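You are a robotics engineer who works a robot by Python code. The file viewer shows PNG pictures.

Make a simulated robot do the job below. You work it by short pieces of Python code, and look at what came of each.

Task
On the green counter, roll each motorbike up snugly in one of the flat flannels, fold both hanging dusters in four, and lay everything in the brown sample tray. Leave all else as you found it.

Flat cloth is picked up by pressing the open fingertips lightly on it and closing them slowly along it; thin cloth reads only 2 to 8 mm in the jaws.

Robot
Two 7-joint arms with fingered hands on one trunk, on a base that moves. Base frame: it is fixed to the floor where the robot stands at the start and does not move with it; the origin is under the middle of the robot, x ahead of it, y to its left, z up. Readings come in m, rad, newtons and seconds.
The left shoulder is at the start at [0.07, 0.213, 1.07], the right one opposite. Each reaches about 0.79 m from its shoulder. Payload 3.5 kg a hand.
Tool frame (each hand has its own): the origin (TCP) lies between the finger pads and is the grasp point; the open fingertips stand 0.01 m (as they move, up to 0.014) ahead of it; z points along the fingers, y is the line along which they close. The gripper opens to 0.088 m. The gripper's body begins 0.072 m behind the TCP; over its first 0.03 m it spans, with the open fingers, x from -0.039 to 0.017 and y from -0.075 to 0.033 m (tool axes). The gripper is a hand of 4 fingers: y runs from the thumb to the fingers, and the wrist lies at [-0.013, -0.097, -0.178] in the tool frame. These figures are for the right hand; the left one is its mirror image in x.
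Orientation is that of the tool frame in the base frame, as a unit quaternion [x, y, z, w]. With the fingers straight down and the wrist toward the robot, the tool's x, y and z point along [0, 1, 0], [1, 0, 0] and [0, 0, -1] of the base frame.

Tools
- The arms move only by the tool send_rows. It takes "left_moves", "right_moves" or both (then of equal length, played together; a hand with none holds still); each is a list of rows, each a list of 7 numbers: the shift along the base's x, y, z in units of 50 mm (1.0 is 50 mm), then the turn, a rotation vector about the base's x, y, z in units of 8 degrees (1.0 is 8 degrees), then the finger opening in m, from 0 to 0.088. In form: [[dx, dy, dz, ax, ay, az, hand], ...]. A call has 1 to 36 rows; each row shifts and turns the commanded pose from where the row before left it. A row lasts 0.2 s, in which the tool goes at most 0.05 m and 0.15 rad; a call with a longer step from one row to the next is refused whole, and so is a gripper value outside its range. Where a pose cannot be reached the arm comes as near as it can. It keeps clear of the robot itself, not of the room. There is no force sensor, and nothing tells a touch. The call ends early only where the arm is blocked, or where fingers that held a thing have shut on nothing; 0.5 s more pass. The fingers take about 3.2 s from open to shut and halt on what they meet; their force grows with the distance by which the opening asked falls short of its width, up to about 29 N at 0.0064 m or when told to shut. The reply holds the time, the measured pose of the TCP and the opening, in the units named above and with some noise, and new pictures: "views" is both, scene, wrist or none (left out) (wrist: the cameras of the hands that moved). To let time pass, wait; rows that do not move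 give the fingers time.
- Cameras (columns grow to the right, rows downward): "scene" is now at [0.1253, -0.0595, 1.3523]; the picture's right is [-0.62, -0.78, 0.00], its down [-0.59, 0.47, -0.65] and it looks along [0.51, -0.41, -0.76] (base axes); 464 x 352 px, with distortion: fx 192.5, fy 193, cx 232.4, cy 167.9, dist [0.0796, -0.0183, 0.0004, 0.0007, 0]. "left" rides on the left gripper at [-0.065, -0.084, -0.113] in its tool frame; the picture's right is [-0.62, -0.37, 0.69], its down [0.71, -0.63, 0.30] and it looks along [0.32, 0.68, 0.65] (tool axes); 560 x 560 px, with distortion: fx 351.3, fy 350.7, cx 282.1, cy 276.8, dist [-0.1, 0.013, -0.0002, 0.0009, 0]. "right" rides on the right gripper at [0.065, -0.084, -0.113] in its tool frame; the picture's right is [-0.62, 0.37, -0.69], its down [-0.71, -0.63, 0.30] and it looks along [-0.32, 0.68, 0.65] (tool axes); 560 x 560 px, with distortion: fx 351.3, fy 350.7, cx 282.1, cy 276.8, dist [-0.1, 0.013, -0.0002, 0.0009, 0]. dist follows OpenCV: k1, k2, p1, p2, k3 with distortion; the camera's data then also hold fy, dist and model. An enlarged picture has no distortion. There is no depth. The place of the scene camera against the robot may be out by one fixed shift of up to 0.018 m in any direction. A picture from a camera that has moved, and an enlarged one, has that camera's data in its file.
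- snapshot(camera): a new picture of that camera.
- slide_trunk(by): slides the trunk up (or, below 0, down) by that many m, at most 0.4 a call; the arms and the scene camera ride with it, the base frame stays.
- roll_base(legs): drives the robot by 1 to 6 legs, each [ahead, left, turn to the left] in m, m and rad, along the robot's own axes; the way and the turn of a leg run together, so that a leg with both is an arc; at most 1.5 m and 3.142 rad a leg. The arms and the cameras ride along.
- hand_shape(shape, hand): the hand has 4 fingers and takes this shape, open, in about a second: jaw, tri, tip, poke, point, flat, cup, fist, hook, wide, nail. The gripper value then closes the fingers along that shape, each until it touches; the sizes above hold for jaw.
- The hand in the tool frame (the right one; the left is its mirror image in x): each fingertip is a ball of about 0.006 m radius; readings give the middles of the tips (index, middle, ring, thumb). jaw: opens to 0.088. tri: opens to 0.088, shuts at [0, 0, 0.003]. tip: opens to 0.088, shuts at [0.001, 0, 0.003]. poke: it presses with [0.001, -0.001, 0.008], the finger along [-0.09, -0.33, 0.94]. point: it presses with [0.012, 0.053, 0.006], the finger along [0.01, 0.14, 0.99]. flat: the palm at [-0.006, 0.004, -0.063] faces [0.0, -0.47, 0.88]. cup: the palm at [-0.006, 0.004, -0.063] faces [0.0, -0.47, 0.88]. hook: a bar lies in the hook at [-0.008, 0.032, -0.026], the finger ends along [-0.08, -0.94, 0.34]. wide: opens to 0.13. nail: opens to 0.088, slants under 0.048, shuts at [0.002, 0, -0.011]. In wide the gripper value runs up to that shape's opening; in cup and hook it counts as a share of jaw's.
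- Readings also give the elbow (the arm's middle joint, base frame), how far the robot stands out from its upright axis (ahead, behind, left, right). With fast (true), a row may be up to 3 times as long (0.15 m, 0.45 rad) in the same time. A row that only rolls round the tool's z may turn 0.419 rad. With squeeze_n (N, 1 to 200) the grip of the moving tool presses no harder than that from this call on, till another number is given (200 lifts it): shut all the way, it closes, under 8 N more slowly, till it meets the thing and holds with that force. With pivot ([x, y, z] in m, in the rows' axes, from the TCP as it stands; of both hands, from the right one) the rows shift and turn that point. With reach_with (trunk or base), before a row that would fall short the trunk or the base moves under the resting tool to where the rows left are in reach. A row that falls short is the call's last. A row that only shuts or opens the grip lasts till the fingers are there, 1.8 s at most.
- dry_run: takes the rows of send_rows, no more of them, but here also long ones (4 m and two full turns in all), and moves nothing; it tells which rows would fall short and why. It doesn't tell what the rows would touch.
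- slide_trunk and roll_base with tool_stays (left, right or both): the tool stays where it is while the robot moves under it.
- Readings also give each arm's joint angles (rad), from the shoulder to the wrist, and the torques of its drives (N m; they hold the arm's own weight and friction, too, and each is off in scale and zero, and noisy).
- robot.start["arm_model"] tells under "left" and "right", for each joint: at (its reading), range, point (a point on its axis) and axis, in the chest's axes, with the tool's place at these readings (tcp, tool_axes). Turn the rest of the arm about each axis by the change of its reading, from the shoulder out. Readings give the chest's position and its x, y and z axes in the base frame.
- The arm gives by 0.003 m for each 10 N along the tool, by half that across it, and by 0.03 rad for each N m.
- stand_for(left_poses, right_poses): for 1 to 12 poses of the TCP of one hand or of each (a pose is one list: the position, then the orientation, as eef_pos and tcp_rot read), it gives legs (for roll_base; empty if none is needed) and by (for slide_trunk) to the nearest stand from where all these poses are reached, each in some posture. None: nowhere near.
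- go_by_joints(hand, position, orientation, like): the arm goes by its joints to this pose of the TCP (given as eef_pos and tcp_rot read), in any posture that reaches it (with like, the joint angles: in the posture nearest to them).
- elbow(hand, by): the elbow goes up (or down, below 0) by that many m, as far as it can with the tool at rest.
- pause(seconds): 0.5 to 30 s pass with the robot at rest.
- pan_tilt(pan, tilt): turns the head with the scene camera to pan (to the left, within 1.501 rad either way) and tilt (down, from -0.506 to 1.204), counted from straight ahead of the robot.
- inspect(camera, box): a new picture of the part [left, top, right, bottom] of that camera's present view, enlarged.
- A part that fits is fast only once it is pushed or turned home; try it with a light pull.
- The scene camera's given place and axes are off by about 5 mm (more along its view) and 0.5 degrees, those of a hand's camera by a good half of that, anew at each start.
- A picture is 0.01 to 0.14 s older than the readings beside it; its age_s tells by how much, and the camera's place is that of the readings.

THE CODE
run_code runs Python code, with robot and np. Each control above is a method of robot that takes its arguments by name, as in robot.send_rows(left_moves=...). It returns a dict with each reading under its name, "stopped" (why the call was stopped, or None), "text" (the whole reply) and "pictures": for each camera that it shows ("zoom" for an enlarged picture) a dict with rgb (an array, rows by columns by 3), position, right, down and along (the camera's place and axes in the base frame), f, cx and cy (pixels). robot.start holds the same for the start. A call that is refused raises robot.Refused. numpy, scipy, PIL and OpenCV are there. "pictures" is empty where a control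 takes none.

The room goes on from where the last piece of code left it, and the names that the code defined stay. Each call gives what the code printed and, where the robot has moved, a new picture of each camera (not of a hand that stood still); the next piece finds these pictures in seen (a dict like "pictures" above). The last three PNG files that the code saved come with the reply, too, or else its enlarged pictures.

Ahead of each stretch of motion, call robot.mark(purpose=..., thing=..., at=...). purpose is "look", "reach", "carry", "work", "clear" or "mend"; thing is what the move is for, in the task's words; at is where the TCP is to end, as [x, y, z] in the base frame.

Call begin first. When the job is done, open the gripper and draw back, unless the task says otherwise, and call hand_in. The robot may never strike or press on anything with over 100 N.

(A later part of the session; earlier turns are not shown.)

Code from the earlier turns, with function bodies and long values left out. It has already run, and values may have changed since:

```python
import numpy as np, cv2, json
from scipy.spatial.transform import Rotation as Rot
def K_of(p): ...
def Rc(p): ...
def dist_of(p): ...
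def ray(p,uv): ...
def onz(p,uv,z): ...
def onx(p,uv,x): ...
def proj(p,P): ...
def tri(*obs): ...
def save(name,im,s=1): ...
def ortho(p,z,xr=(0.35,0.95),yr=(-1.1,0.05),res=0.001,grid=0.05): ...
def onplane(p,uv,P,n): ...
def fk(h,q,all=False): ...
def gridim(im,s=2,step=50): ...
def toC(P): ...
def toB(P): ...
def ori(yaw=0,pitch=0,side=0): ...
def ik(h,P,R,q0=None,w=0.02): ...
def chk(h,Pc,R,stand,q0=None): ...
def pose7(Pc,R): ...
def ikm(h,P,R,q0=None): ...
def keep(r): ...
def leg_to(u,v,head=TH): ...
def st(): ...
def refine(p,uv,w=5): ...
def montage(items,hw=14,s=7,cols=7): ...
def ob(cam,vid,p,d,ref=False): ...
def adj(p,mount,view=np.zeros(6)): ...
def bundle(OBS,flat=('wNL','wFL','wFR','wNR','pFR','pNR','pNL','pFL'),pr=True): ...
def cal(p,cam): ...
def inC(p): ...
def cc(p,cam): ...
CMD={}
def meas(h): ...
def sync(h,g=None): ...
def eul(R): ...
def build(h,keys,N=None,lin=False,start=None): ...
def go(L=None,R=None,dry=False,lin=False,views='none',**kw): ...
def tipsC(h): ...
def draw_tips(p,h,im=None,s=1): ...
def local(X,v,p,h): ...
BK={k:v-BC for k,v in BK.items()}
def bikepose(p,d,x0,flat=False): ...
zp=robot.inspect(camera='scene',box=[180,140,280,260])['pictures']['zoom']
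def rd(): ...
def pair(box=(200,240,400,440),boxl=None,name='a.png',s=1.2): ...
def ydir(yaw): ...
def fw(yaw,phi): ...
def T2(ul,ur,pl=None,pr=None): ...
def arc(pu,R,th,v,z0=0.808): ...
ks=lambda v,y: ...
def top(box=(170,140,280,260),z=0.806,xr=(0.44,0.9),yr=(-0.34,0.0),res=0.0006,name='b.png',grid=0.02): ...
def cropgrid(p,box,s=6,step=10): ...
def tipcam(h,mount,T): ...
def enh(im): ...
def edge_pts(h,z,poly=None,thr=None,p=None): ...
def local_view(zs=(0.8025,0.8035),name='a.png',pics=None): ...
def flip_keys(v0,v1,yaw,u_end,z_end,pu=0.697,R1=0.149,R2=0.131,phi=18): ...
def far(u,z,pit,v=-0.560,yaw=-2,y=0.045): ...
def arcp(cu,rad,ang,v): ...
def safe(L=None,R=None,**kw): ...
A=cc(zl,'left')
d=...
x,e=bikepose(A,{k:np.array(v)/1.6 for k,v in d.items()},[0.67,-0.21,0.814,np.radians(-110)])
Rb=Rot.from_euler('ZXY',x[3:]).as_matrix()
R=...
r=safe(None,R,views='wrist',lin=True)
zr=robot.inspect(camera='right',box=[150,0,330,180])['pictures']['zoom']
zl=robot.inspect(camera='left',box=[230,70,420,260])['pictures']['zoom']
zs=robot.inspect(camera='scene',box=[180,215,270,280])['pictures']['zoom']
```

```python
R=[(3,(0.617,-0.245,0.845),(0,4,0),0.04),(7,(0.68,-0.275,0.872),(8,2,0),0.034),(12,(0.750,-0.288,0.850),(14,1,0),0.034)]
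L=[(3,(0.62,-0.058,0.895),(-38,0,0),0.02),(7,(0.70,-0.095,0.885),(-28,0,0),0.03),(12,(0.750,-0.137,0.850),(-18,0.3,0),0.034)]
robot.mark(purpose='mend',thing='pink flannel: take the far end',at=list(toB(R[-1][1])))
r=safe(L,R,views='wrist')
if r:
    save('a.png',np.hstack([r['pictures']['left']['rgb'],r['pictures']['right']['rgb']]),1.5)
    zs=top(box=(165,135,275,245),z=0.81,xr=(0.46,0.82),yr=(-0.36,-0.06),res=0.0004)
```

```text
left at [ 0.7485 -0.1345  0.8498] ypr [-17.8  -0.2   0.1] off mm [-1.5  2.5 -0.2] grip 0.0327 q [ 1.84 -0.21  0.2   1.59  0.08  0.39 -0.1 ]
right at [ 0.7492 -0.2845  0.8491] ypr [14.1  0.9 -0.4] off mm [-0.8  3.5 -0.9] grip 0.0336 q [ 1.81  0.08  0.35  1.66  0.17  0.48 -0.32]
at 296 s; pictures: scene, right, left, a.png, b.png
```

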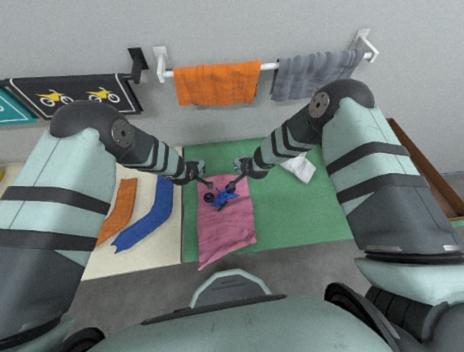

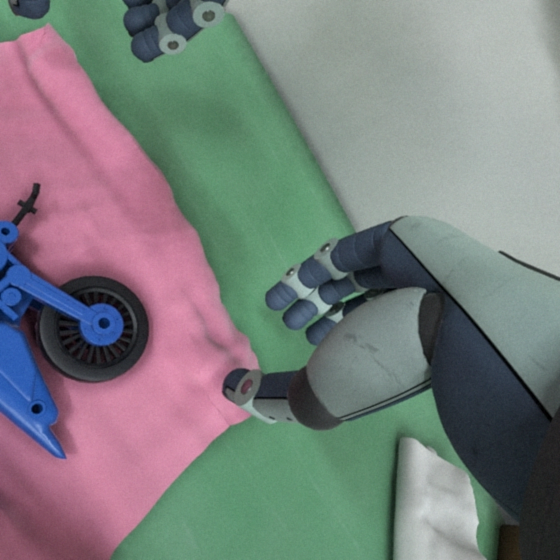

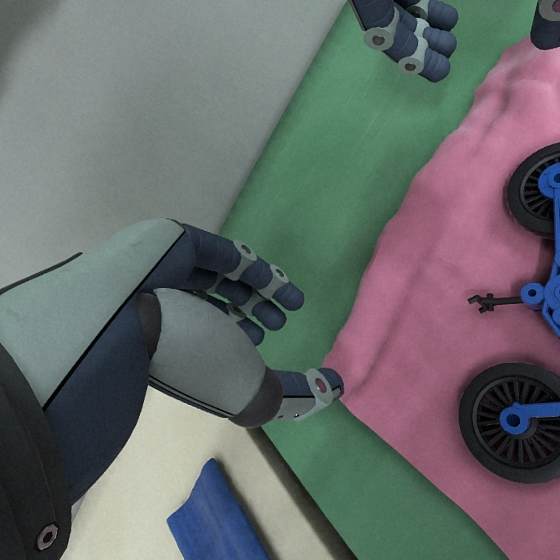

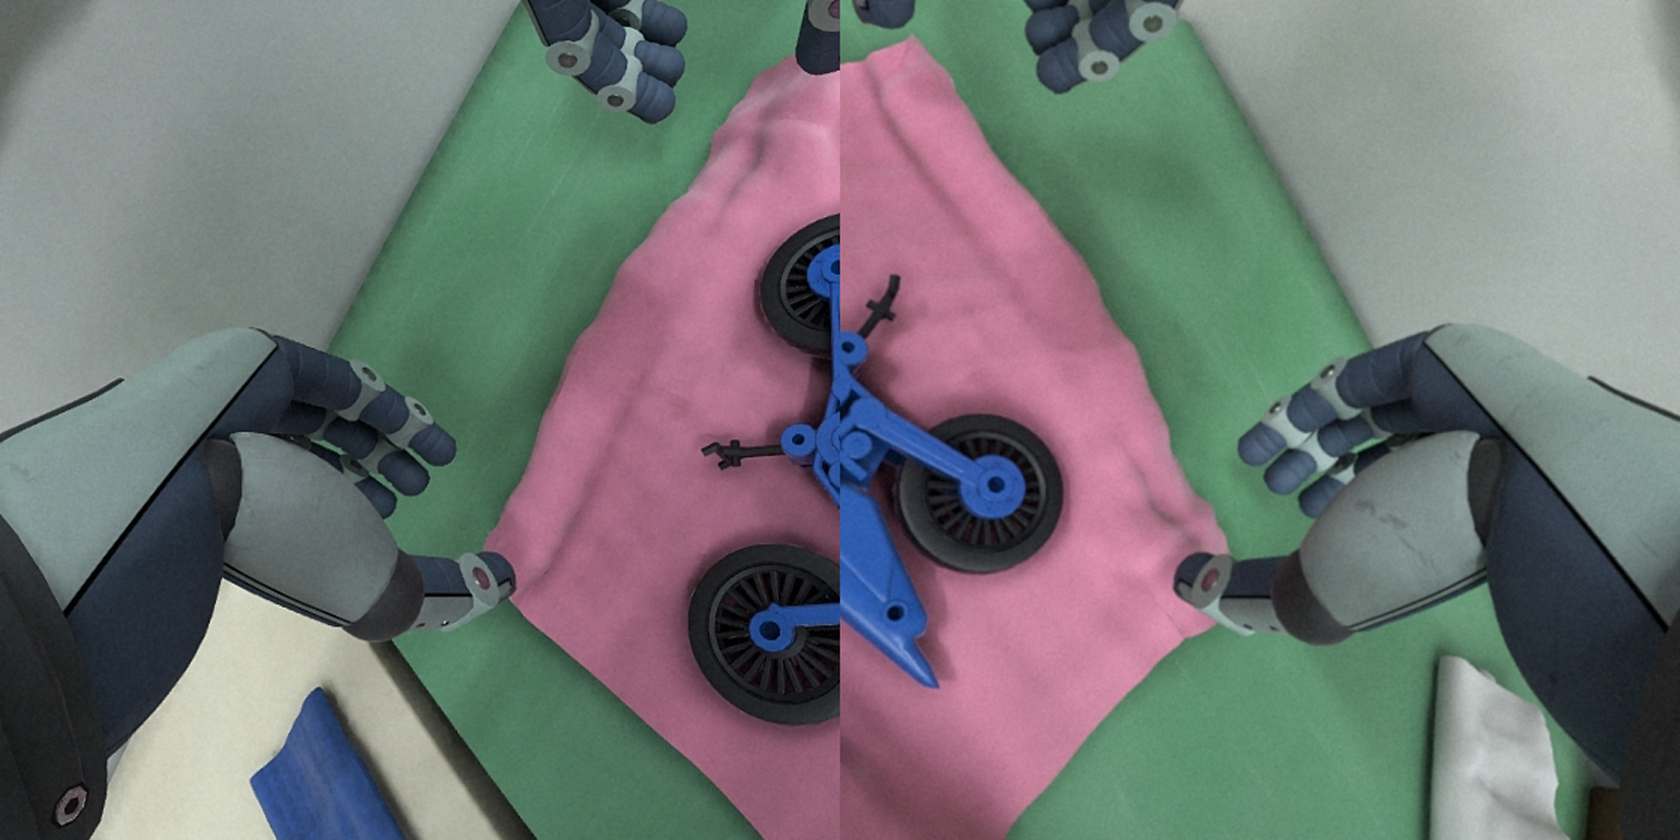

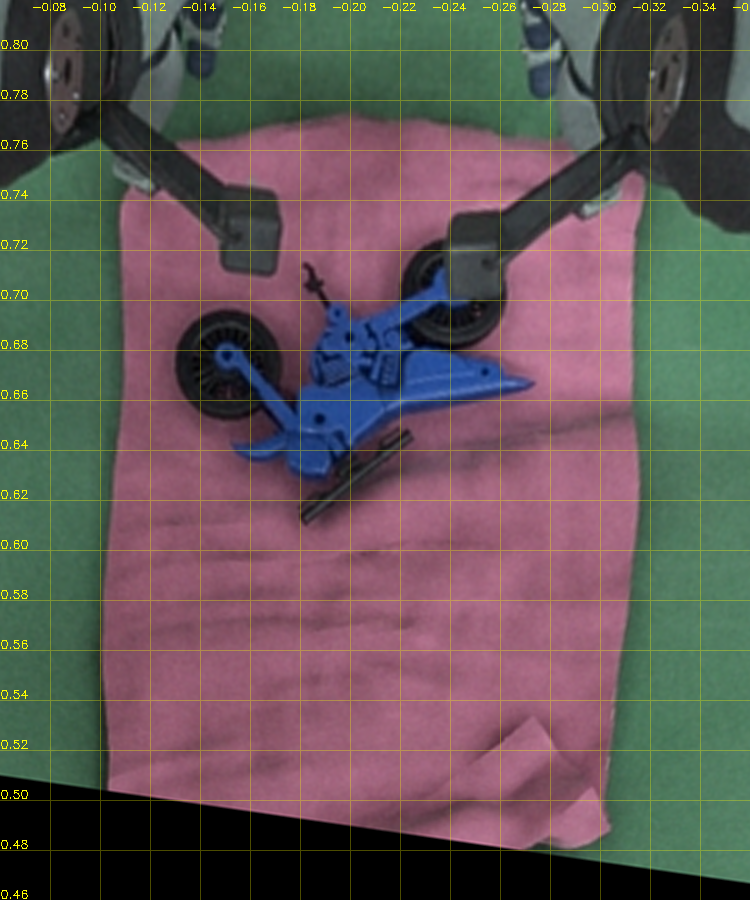

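```python
sync('left');sync('right');print(CMD['left'][0],CMD['right'][0])
local_view(zs=(0.812,0.812))
```

```text
[ 0.7485 -0.1345  0.8498] [ 0.7492 -0.2845  0.8491]
at 296 s; pictures: a.png
```

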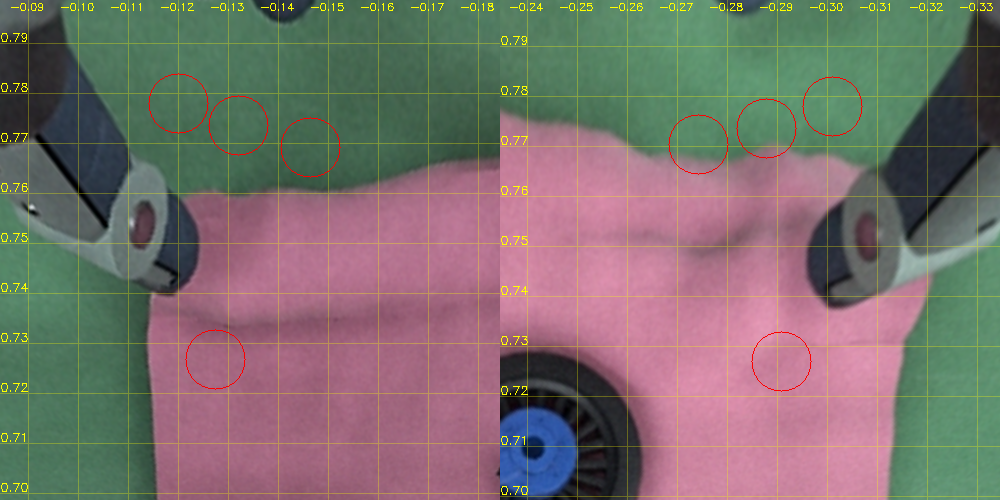

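```python
pl=np.array([0.7505,-0.142,0.8068]);pr=np.array([0.7545,-0.2875,0.809])
def pinch_keys(p,yaw,pit,op,sgn,n0=5,hold=3):
    return [(n0-2,tuple(p+[0,0,0.012]),(yaw,pit,0),op),(n0,tuple(p),(yaw,pit,0),op),(n0+6,tuple(p+sgn*(op/2-0.0015)*ydir(yaw)),(yaw,pit,0),0.0),(n0+6+hold,None,None,0.0)]
robot.mark(purpose='mend',thing='pink flannel: take the far end',at=list(toB(pr)))
r=safe(pinch_keys(pl,-18,0.4,0.033,-1),pinch_keys(pr,14,1.2,0.033,-1),views='wrist',lin=True)
if r:
    rd();pair(box=(200,250,380,430),s=1.4)
```

```text
left at [ 0.7357 -0.1392  0.8092] ypr [-18.2   0.7  -0.6] off mm [-0.5 -1.9  2.4] grip 0.0 q [ 1.7  -0.17  0.23  1.51  0.09  0.47 -0.18]
right at [ 0.7412 -0.2898  0.8136] ypr [14.1  1.9  0.1] off mm [1.2 1.3 4.6] grip 0.0 q [ 1.69  0.09  0.33  1.59  0.1   0.54 -0.38]
  left tq [11.73, 0.75, -0.58, -0.57, 0.64, 0.12, -0.08] tips [[-1.8, 2.1, 3.0], [9.4, 1.9, 2.8], [23.0, -0.5, -0.9], [1.5, -9.0, 3.1]]
  right tq [10.81, 0.34, 0.26, -0.21, 0.66, -0.27, -0.09] tips [[7.4, 0.7, 2.8], [-9.1, 1.4, 4.3], [-23.2, -1.5, 1.5], [-0.4, -10.3, 2.6]]
at 299 s; pictures: scene, right, left, a.png
```

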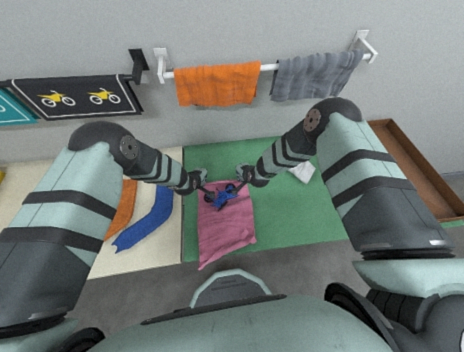

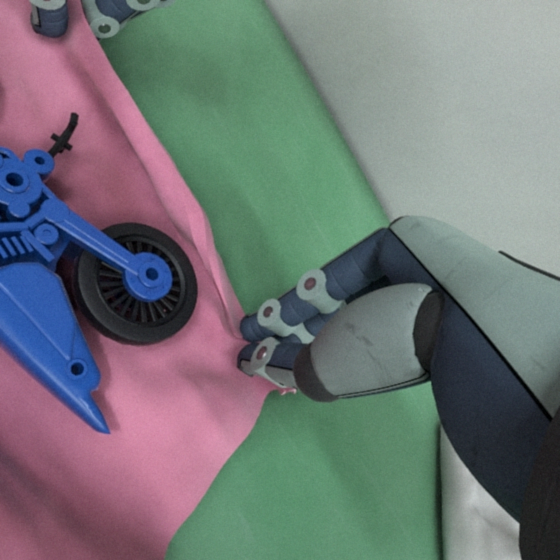

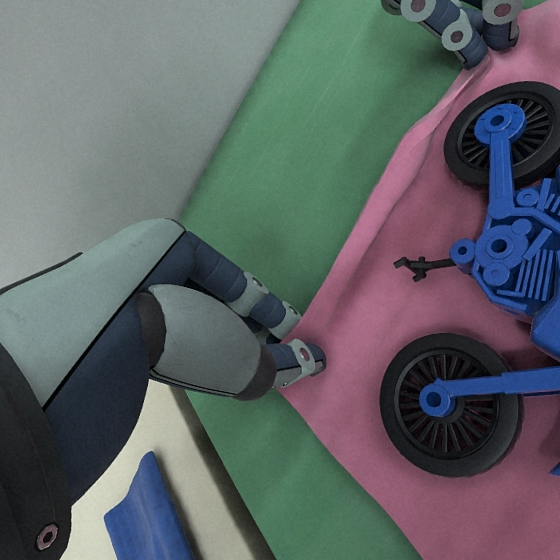

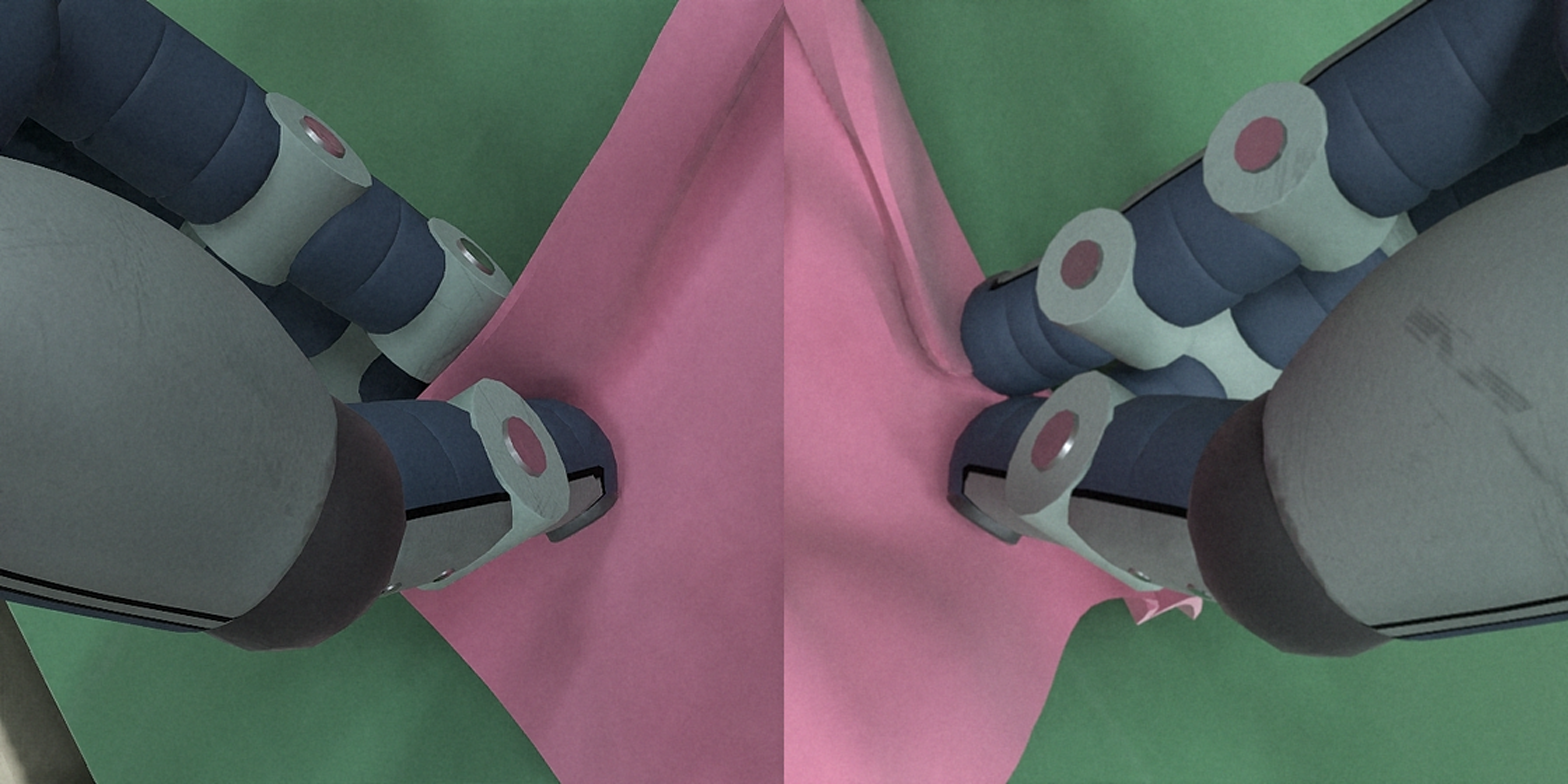

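```python
L=[(2,(0.742,-0.140,0.819),(-18,1,0),None),(8,(0.818,-0.140,0.821),(-18,2,0),None),(11,(0.810,-0.140,0.836),(-18,6,0),None),(16,(0.779,-0.140,0.839),(-18,14,0),None)]
R=[(2,(0.747,-0.290,0.822),(14,2,0),None),(8,(0.821,-0.290,0.823),(14,3,0),None),(11,(0.812,-0.290,0.838),(14,6,0),None),(16,(0.777,-0.290,0.839),(14,14,0),None)]
robot.mark(purpose='work',thing='pink flannel: inner flap over the blue motorbike',at=list(toB(R[-1][1])))
r=safe(L,R,views='wrist')
if r:
    rd();save('a.png',np.hstack([r['pictures']['left']['rgb'],r['pictures']['right']['rgb']]),1.5)
    zs=top(box=(165,140,275,265),z=0.81,xr=(0.46,0.84),yr=(-0.36,-0.06),res=0.0004)
```

```text
left at [ 0.779  -0.1406  0.8396] ypr [-18.   14.2  -0.1] off mm [-0.  -0.6  0.6] grip 0.0 q [ 1.7  -0.15  0.2   1.51  0.    0.69 -0.22]
right at [ 0.7766 -0.2901  0.8398] ypr [14.  14.2  0.1] off mm [-0.4 -0.1  0.8] grip 0.0 q [ 1.7   0.1   0.27  1.6  -0.07  0.74 -0.46]
  left tq [13.75, 0.22, 0.29, -1.24, -0.11, 0.71, -0.01] tips [[-1.8, 2.1, 3.0], [9.4, 1.9, 2.8], [23.0, -0.5, -0.9], [1.5, -9.0, 3.1]]
  right tq [14.42, 0.3, 1.44, -1.84, -0.32, 0.39, -0.04] tips [[7.0, -0.8, 2.6], [-9.1, 1.4, 4.3], [-23.2, -1.5, 1.5], [-0.8, -10.1, 3.3]]
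at 302 s; pictures: scene, right, left, a.png, b.png
```

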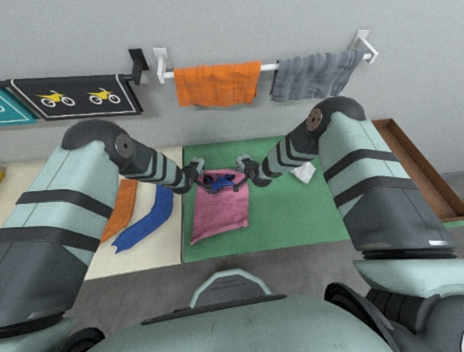

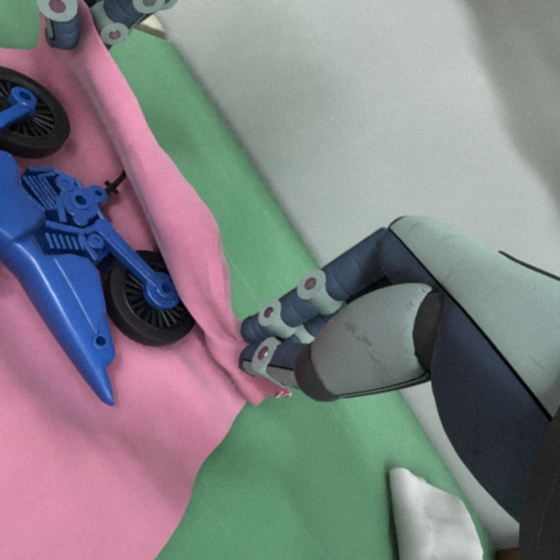

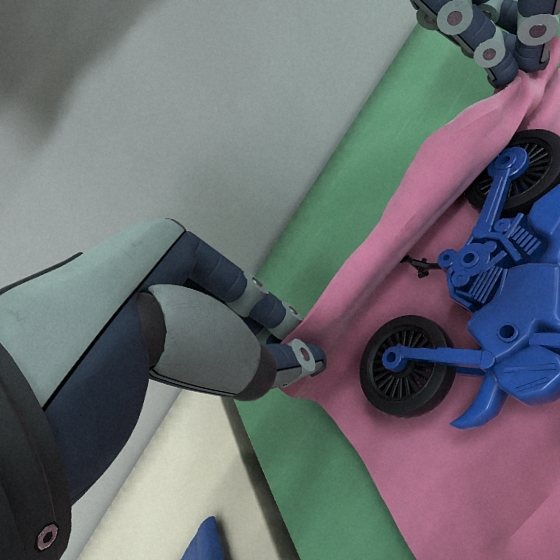

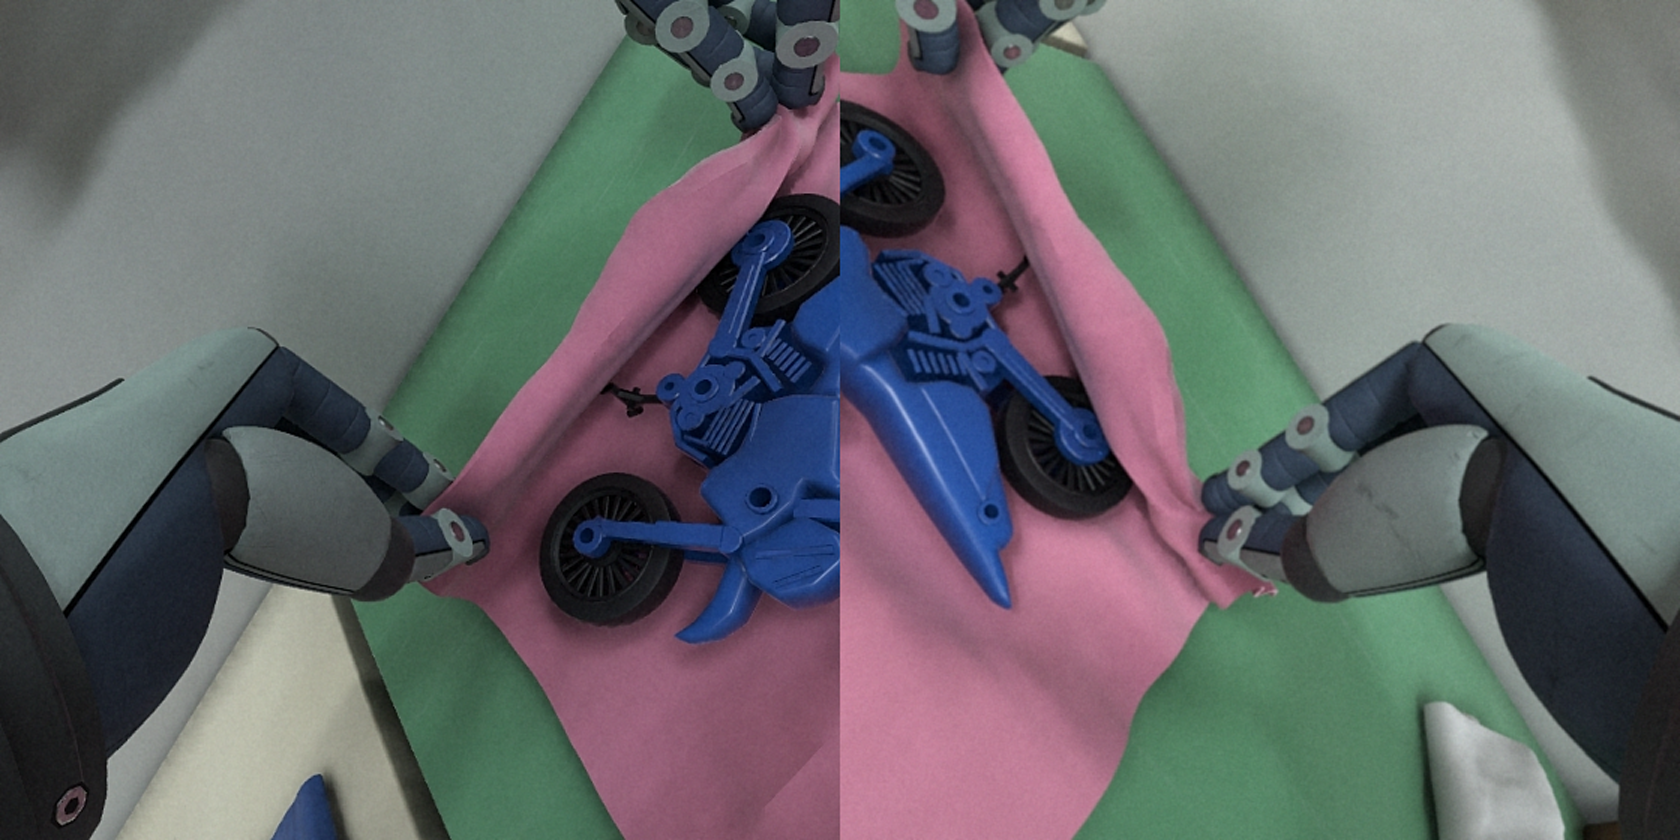

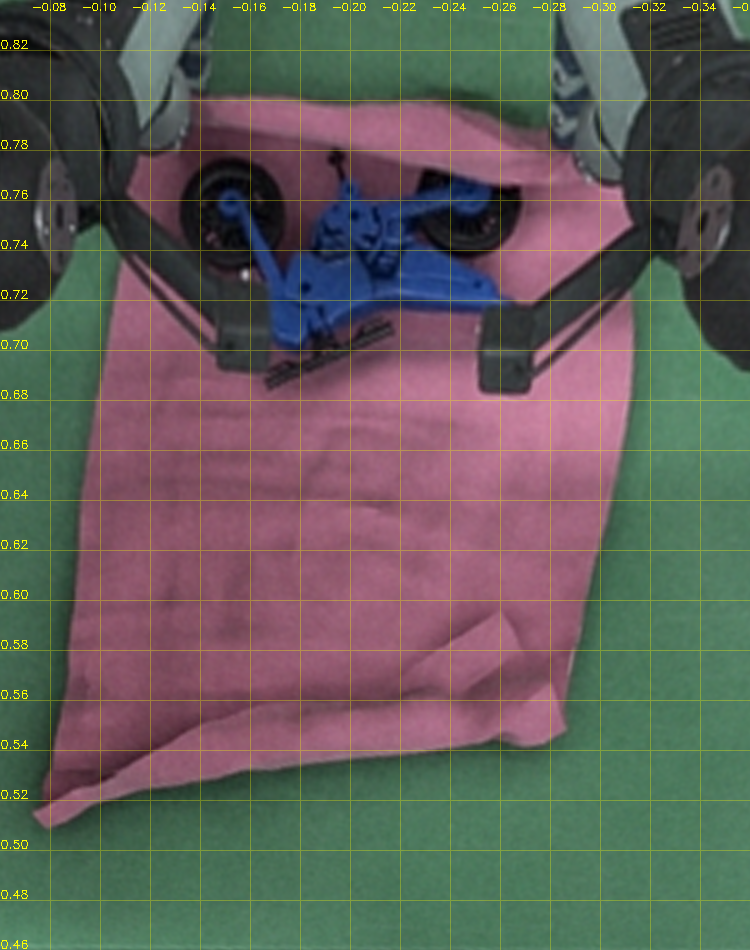

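```python
L=[(3,(0.757,-0.141,0.838),(-18,12,0),0.0),(8,(0.771,-0.145,0.836),(-20,0,0),0.028),(12,(0.735,-0.149,0.8345),(-26,-3,0),0.028),(17,(0.688,-0.152,0.834),(-29,-3,0),0.028)]
R=[(3,(0.773,-0.289,0.839),(14,12,0),0.0),(8,(0.787,-0.284,0.837),(17,0,0),0.028),(12,(0.742,-0.268,0.8365),(25,-3,0),0.028),(17,(0.690,-0.262,0.836),(29,-3,0),0.028)]
robot.mark(purpose='work',thing='pink flannel: stroke the inner flap flat',at=list(toB(R[-1][1])))
r=safe(L,R,views='wrist')
if r:
    rd();save('a.png',np.hstack([r['pictures']['left']['rgb'],r['pictures']['right']['rgb']]),1.5)
    zs=top(box=(165,140,275,265),z=0.82,xr=(0.46,0.84),yr=(-0.36,-0.06),res=0.0004)
```

```text
left at [ 0.6885 -0.152   0.8342] ypr [-29.2  -2.8  -0.2] off mm [ 0.5 -0.   0.2] grip 0.0267 q [ 1.83 -0.2   0.22  1.72 -0.01  0.47 -0.31]
right at [ 0.6895 -0.2618  0.8371] ypr [29.  -2.7  0.1] off mm [-0.5  0.2  1.1] grip 0.0285 q [ 1.81  0.06  0.3   1.78 -0.    0.48 -0.57]
  left tq [13.23, 0.68, 0.87, -0.45, -0.24, 0.36, 0.09] tips [[-4.6, 19.0, 3.8], [9.4, 20.3, 2.8], [23.4, 20.4, 0.1], [0.4, -21.1, 2.8]]
  right tq [14.35, 0.51, 1.89, -1.06, -0.49, 0.24, 0.03] tips [[5.7, 20.5, 4.2], [-8.1, 20.6, 4.0], [-23.2, 20.4, -0.2], [0.4, -21.0, 2.3]]
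at 306 s; pictures: scene, right, left, a.png, b.png
```

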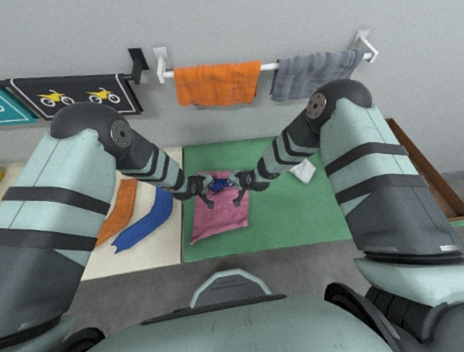

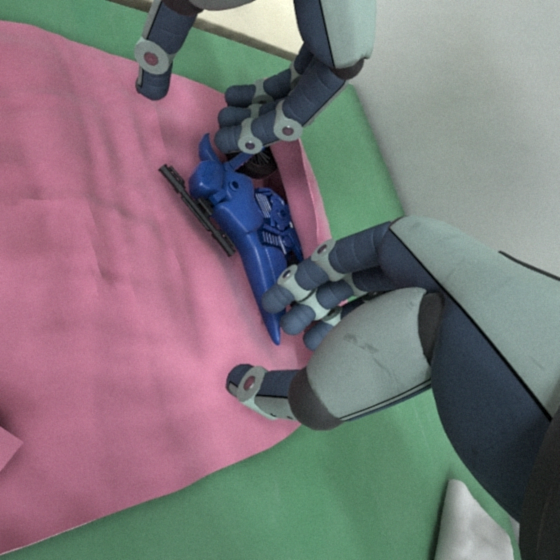

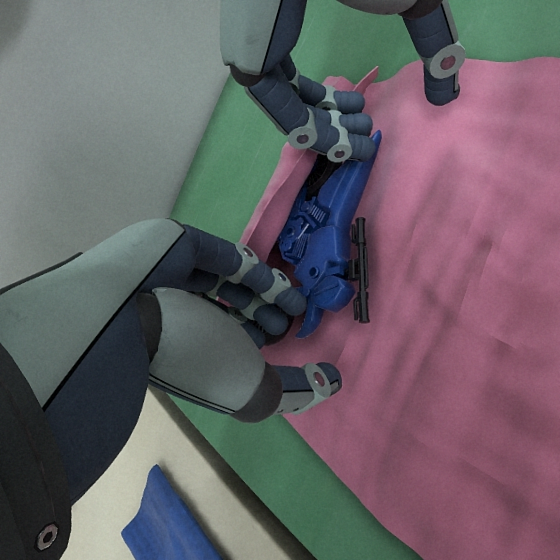

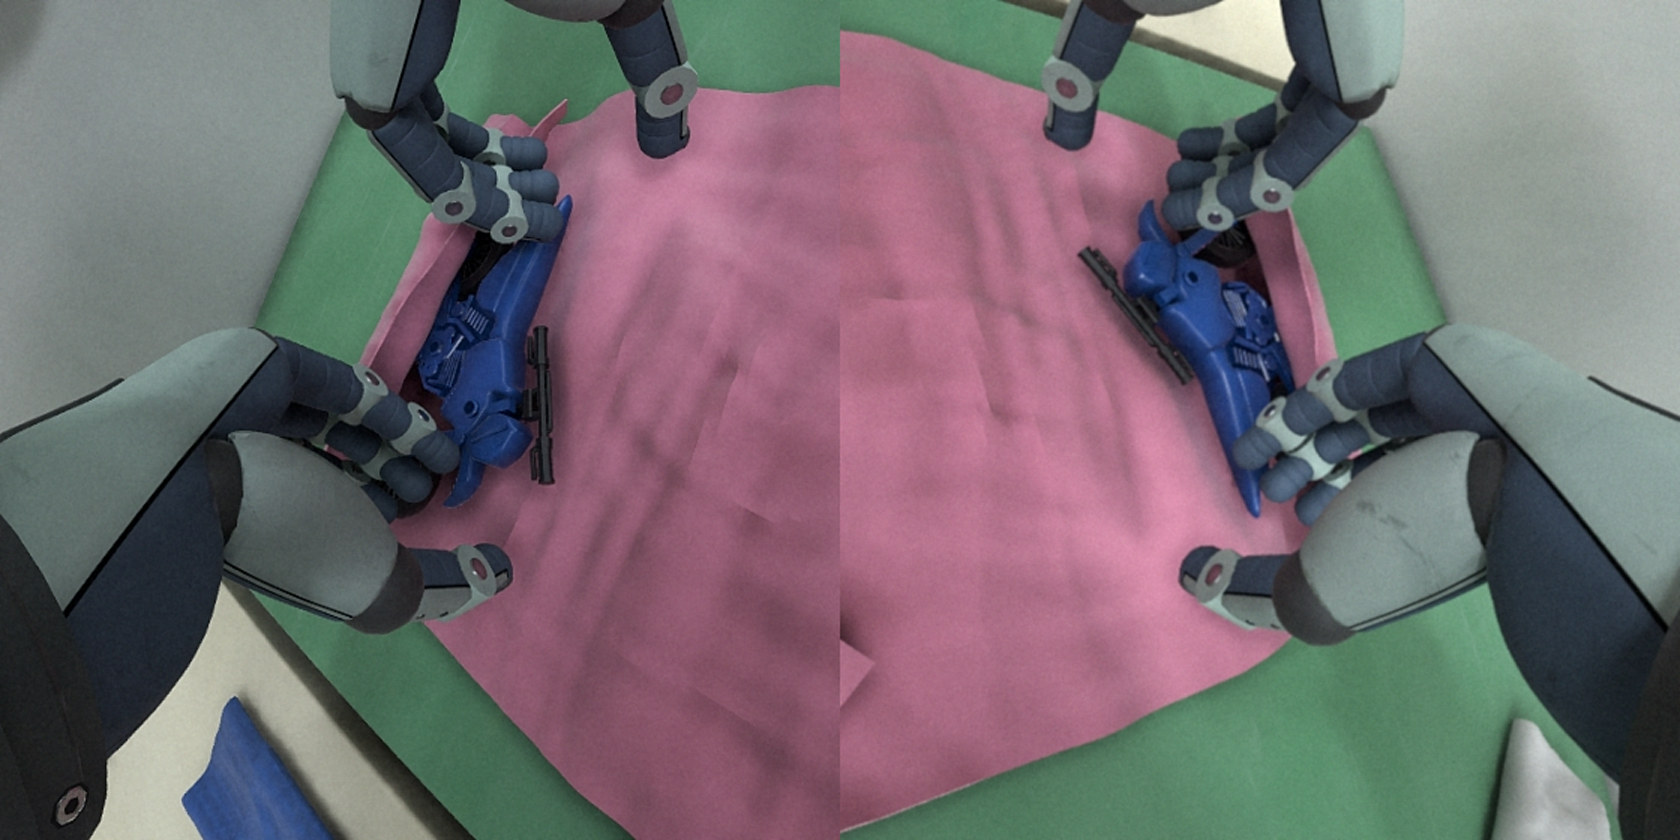

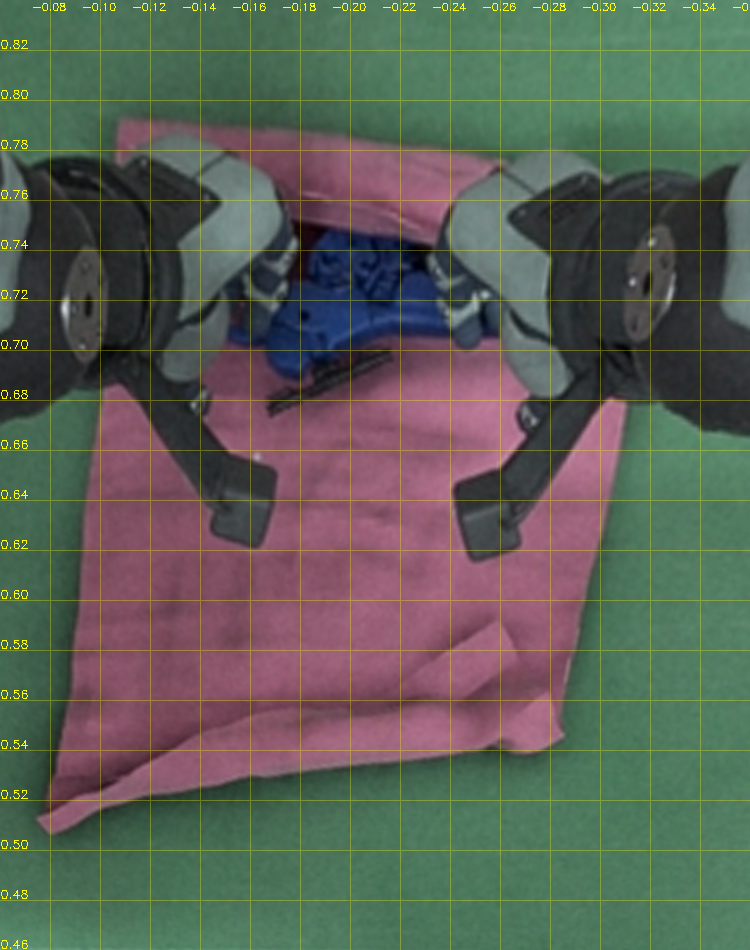

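```python
R=[(3,(0.695,-0.258,0.868),(24,0,0),0.012),(7,(0.775,-0.222,0.868),(6,0,0),0.0),(10,(0.781,-0.205,0.838),(-4,0,0),0.0),(13,(0.755,-0.202,0.8335),(-4,0,0),0.0),(17,(0.722,-0.199,0.8325),(-4,0,0),0.0),(20,(0.700,-0.205,0.862),(2,0,0),0.0)]
L=[(3,(0.680,-0.145,0.862),(-32,0,0),0.012),(9,(0.60,-0.115,0.85),(-42,0,0),0.0),(14,(0.597,-0.118,0.826),(-42,0,0),0.0),(20,None,None,None)]
robot.mark(purpose='work',thing='pink flannel: stroke the inner flap flat',at=list(toB(R[-2][1])))
r=safe(L,R,views='wrist')
if r:
    save('a.png',np.hstack([r['pictures']['left']['rgb'],r['pictures']['right']['rgb']]),1.5)
    zs=top(box=(165,140,275,265),z=0.82,xr=(0.46,0.84),yr=(-0.36,-0.06),res=0.0004)
```

```text
left at [ 0.5972 -0.1173  0.8264] ypr [-41.9   0.1  -0.3] off mm [0.2 0.7 0.4] grip 0.0 q [ 1.78 -0.11  0.06  2.02 -0.44  0.74 -0.84]
right at [ 0.6991 -0.2039  0.8626] ypr [ 1.9  0.2 -0.2] off mm [-0.9  1.1  0.6] grip 0.0 q [ 1.78 -0.13  0.62  1.71  0.72  0.55  0.22]
at 312 s; pictures: scene, right, left, a.png, b.png
```

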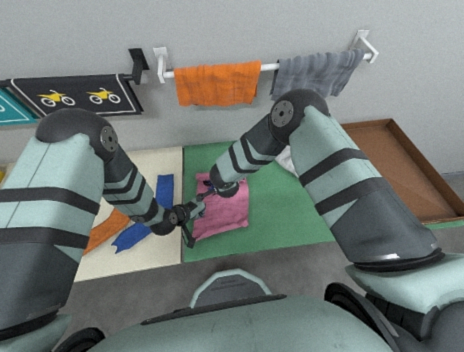

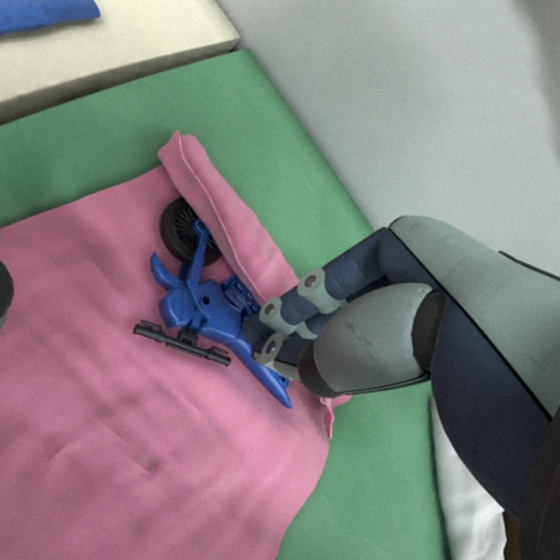

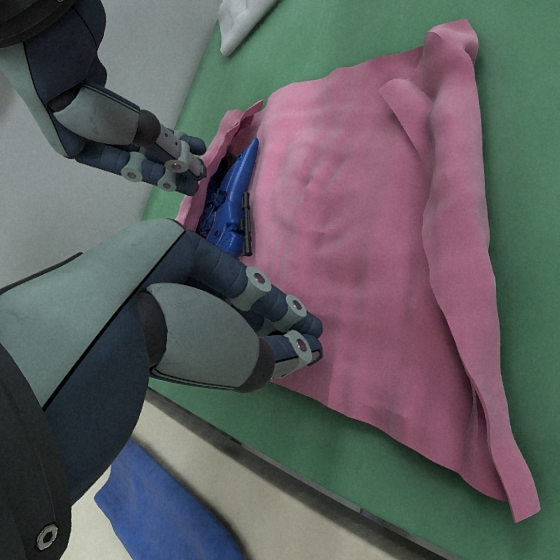

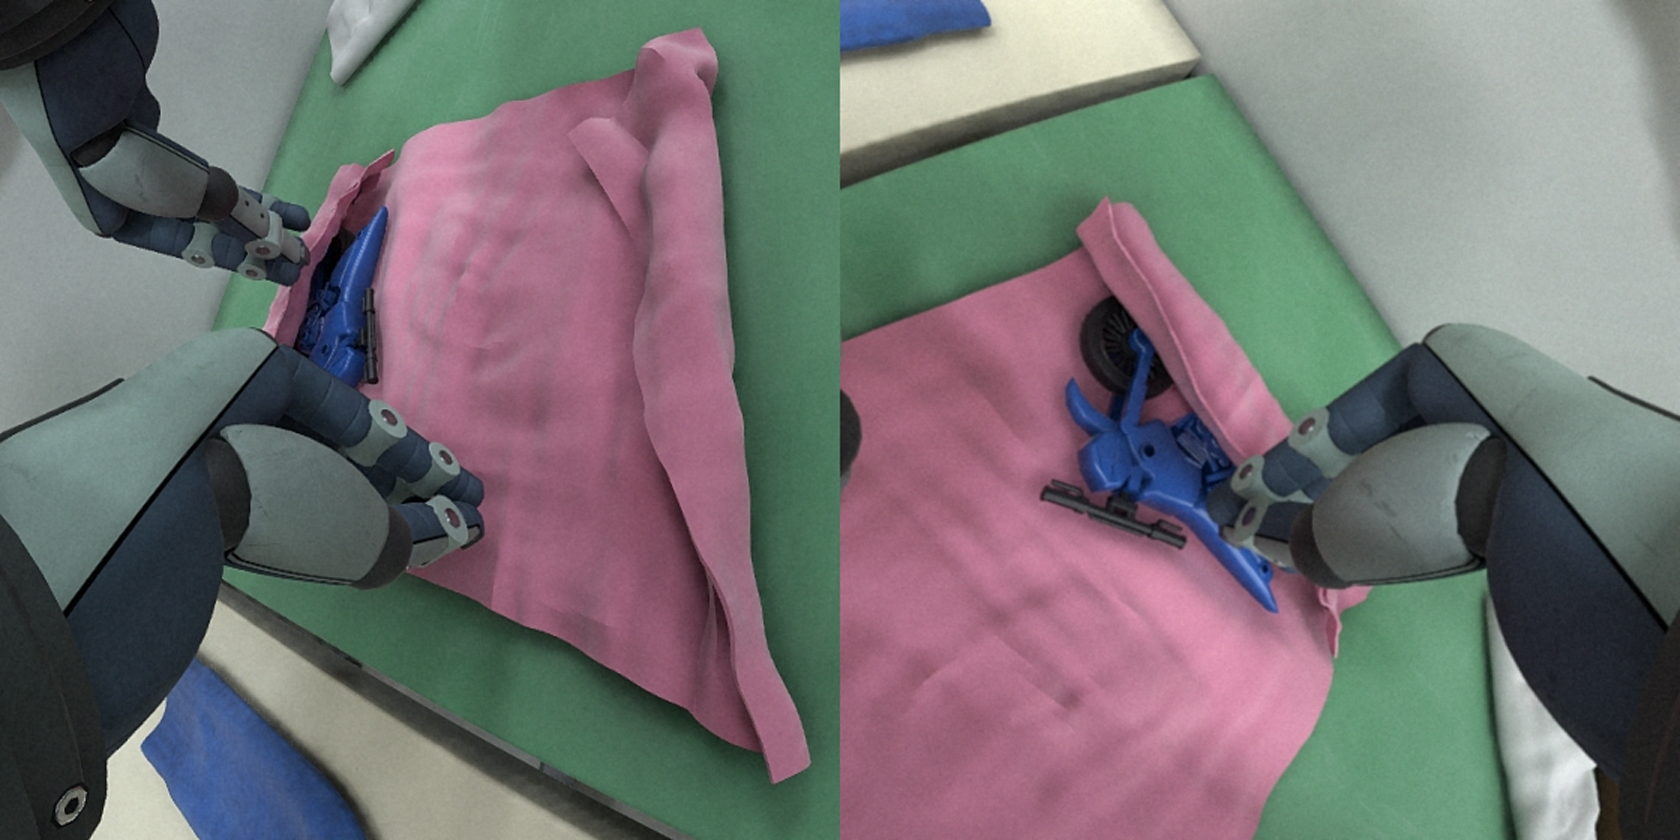

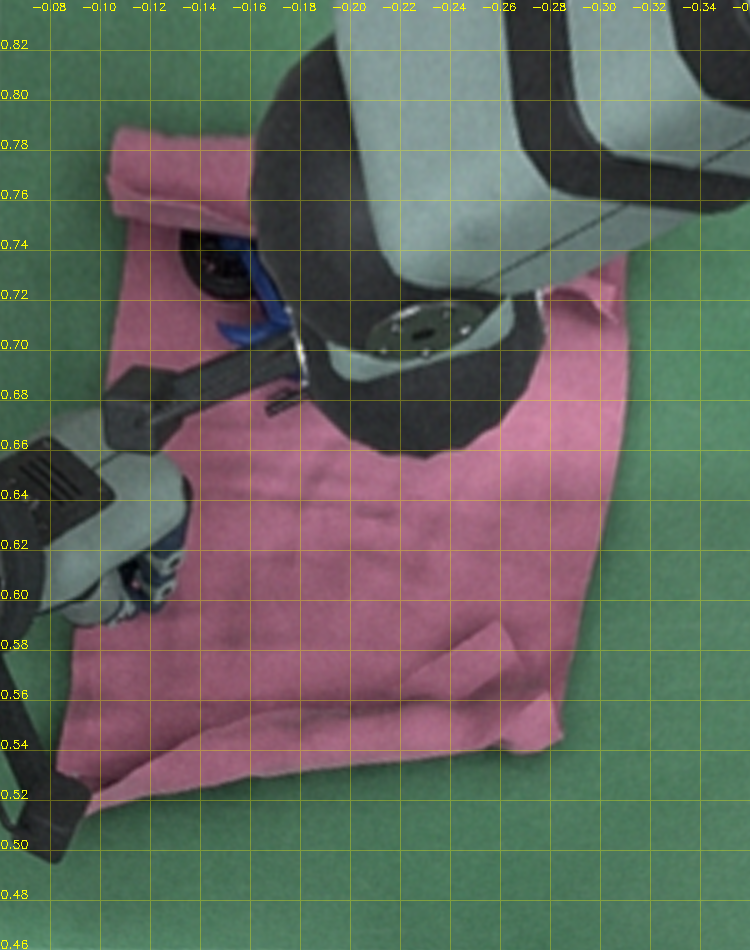

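```python
R=[(4,(0.635,-0.240,0.845),(18,0,0),0.0),(7,(0.613,-0.246,0.8148),(22,0,0),0.0),(13,(0.545,-0.240,0.8146),(22,0,0),0.0),(19,(0.478,-0.232,0.8146),(22,0,0),0.0),(22,(0.474,-0.232,0.84),(20,0,0),0.012)]
L=[(5,(0.605,-0.130,0.8095),(-42,0,0),0.0),(22,None,None,None)]
robot.mark(purpose='work',thing='pink flannel: stroke the near hem flat',at=list(toB(R[-2][1])))
r=safe(L,R,views='wrist')
if r:
    save('a.png',np.hstack([r['pictures']['left']['rgb'],r['pictures']['right']['rgb']]),1.5)
    zs=top(box=(165,160,275,285),z=0.806,xr=(0.44,0.82),yr=(-0.36,-0.04),res=0.0004)
```

```text
left at [ 0.6048 -0.1299  0.81  ] ypr [-41.9   0.1  -0.3] off mm [-0.2  0.1  0.5] grip 0.0 q [ 1.73 -0.14  0.09  1.93 -0.38  0.72 -0.78]
right at [ 0.4738 -0.2325  0.8407] ypr [20.2  0.1  0.1] off mm [-0.2 -0.5  0.7] grip 0.0123 q [ 0.73  0.55  1.5   2.31  1.12  1.51 -0.66]
at 317 s; pictures: scene, right, left, a.png, b.png
```

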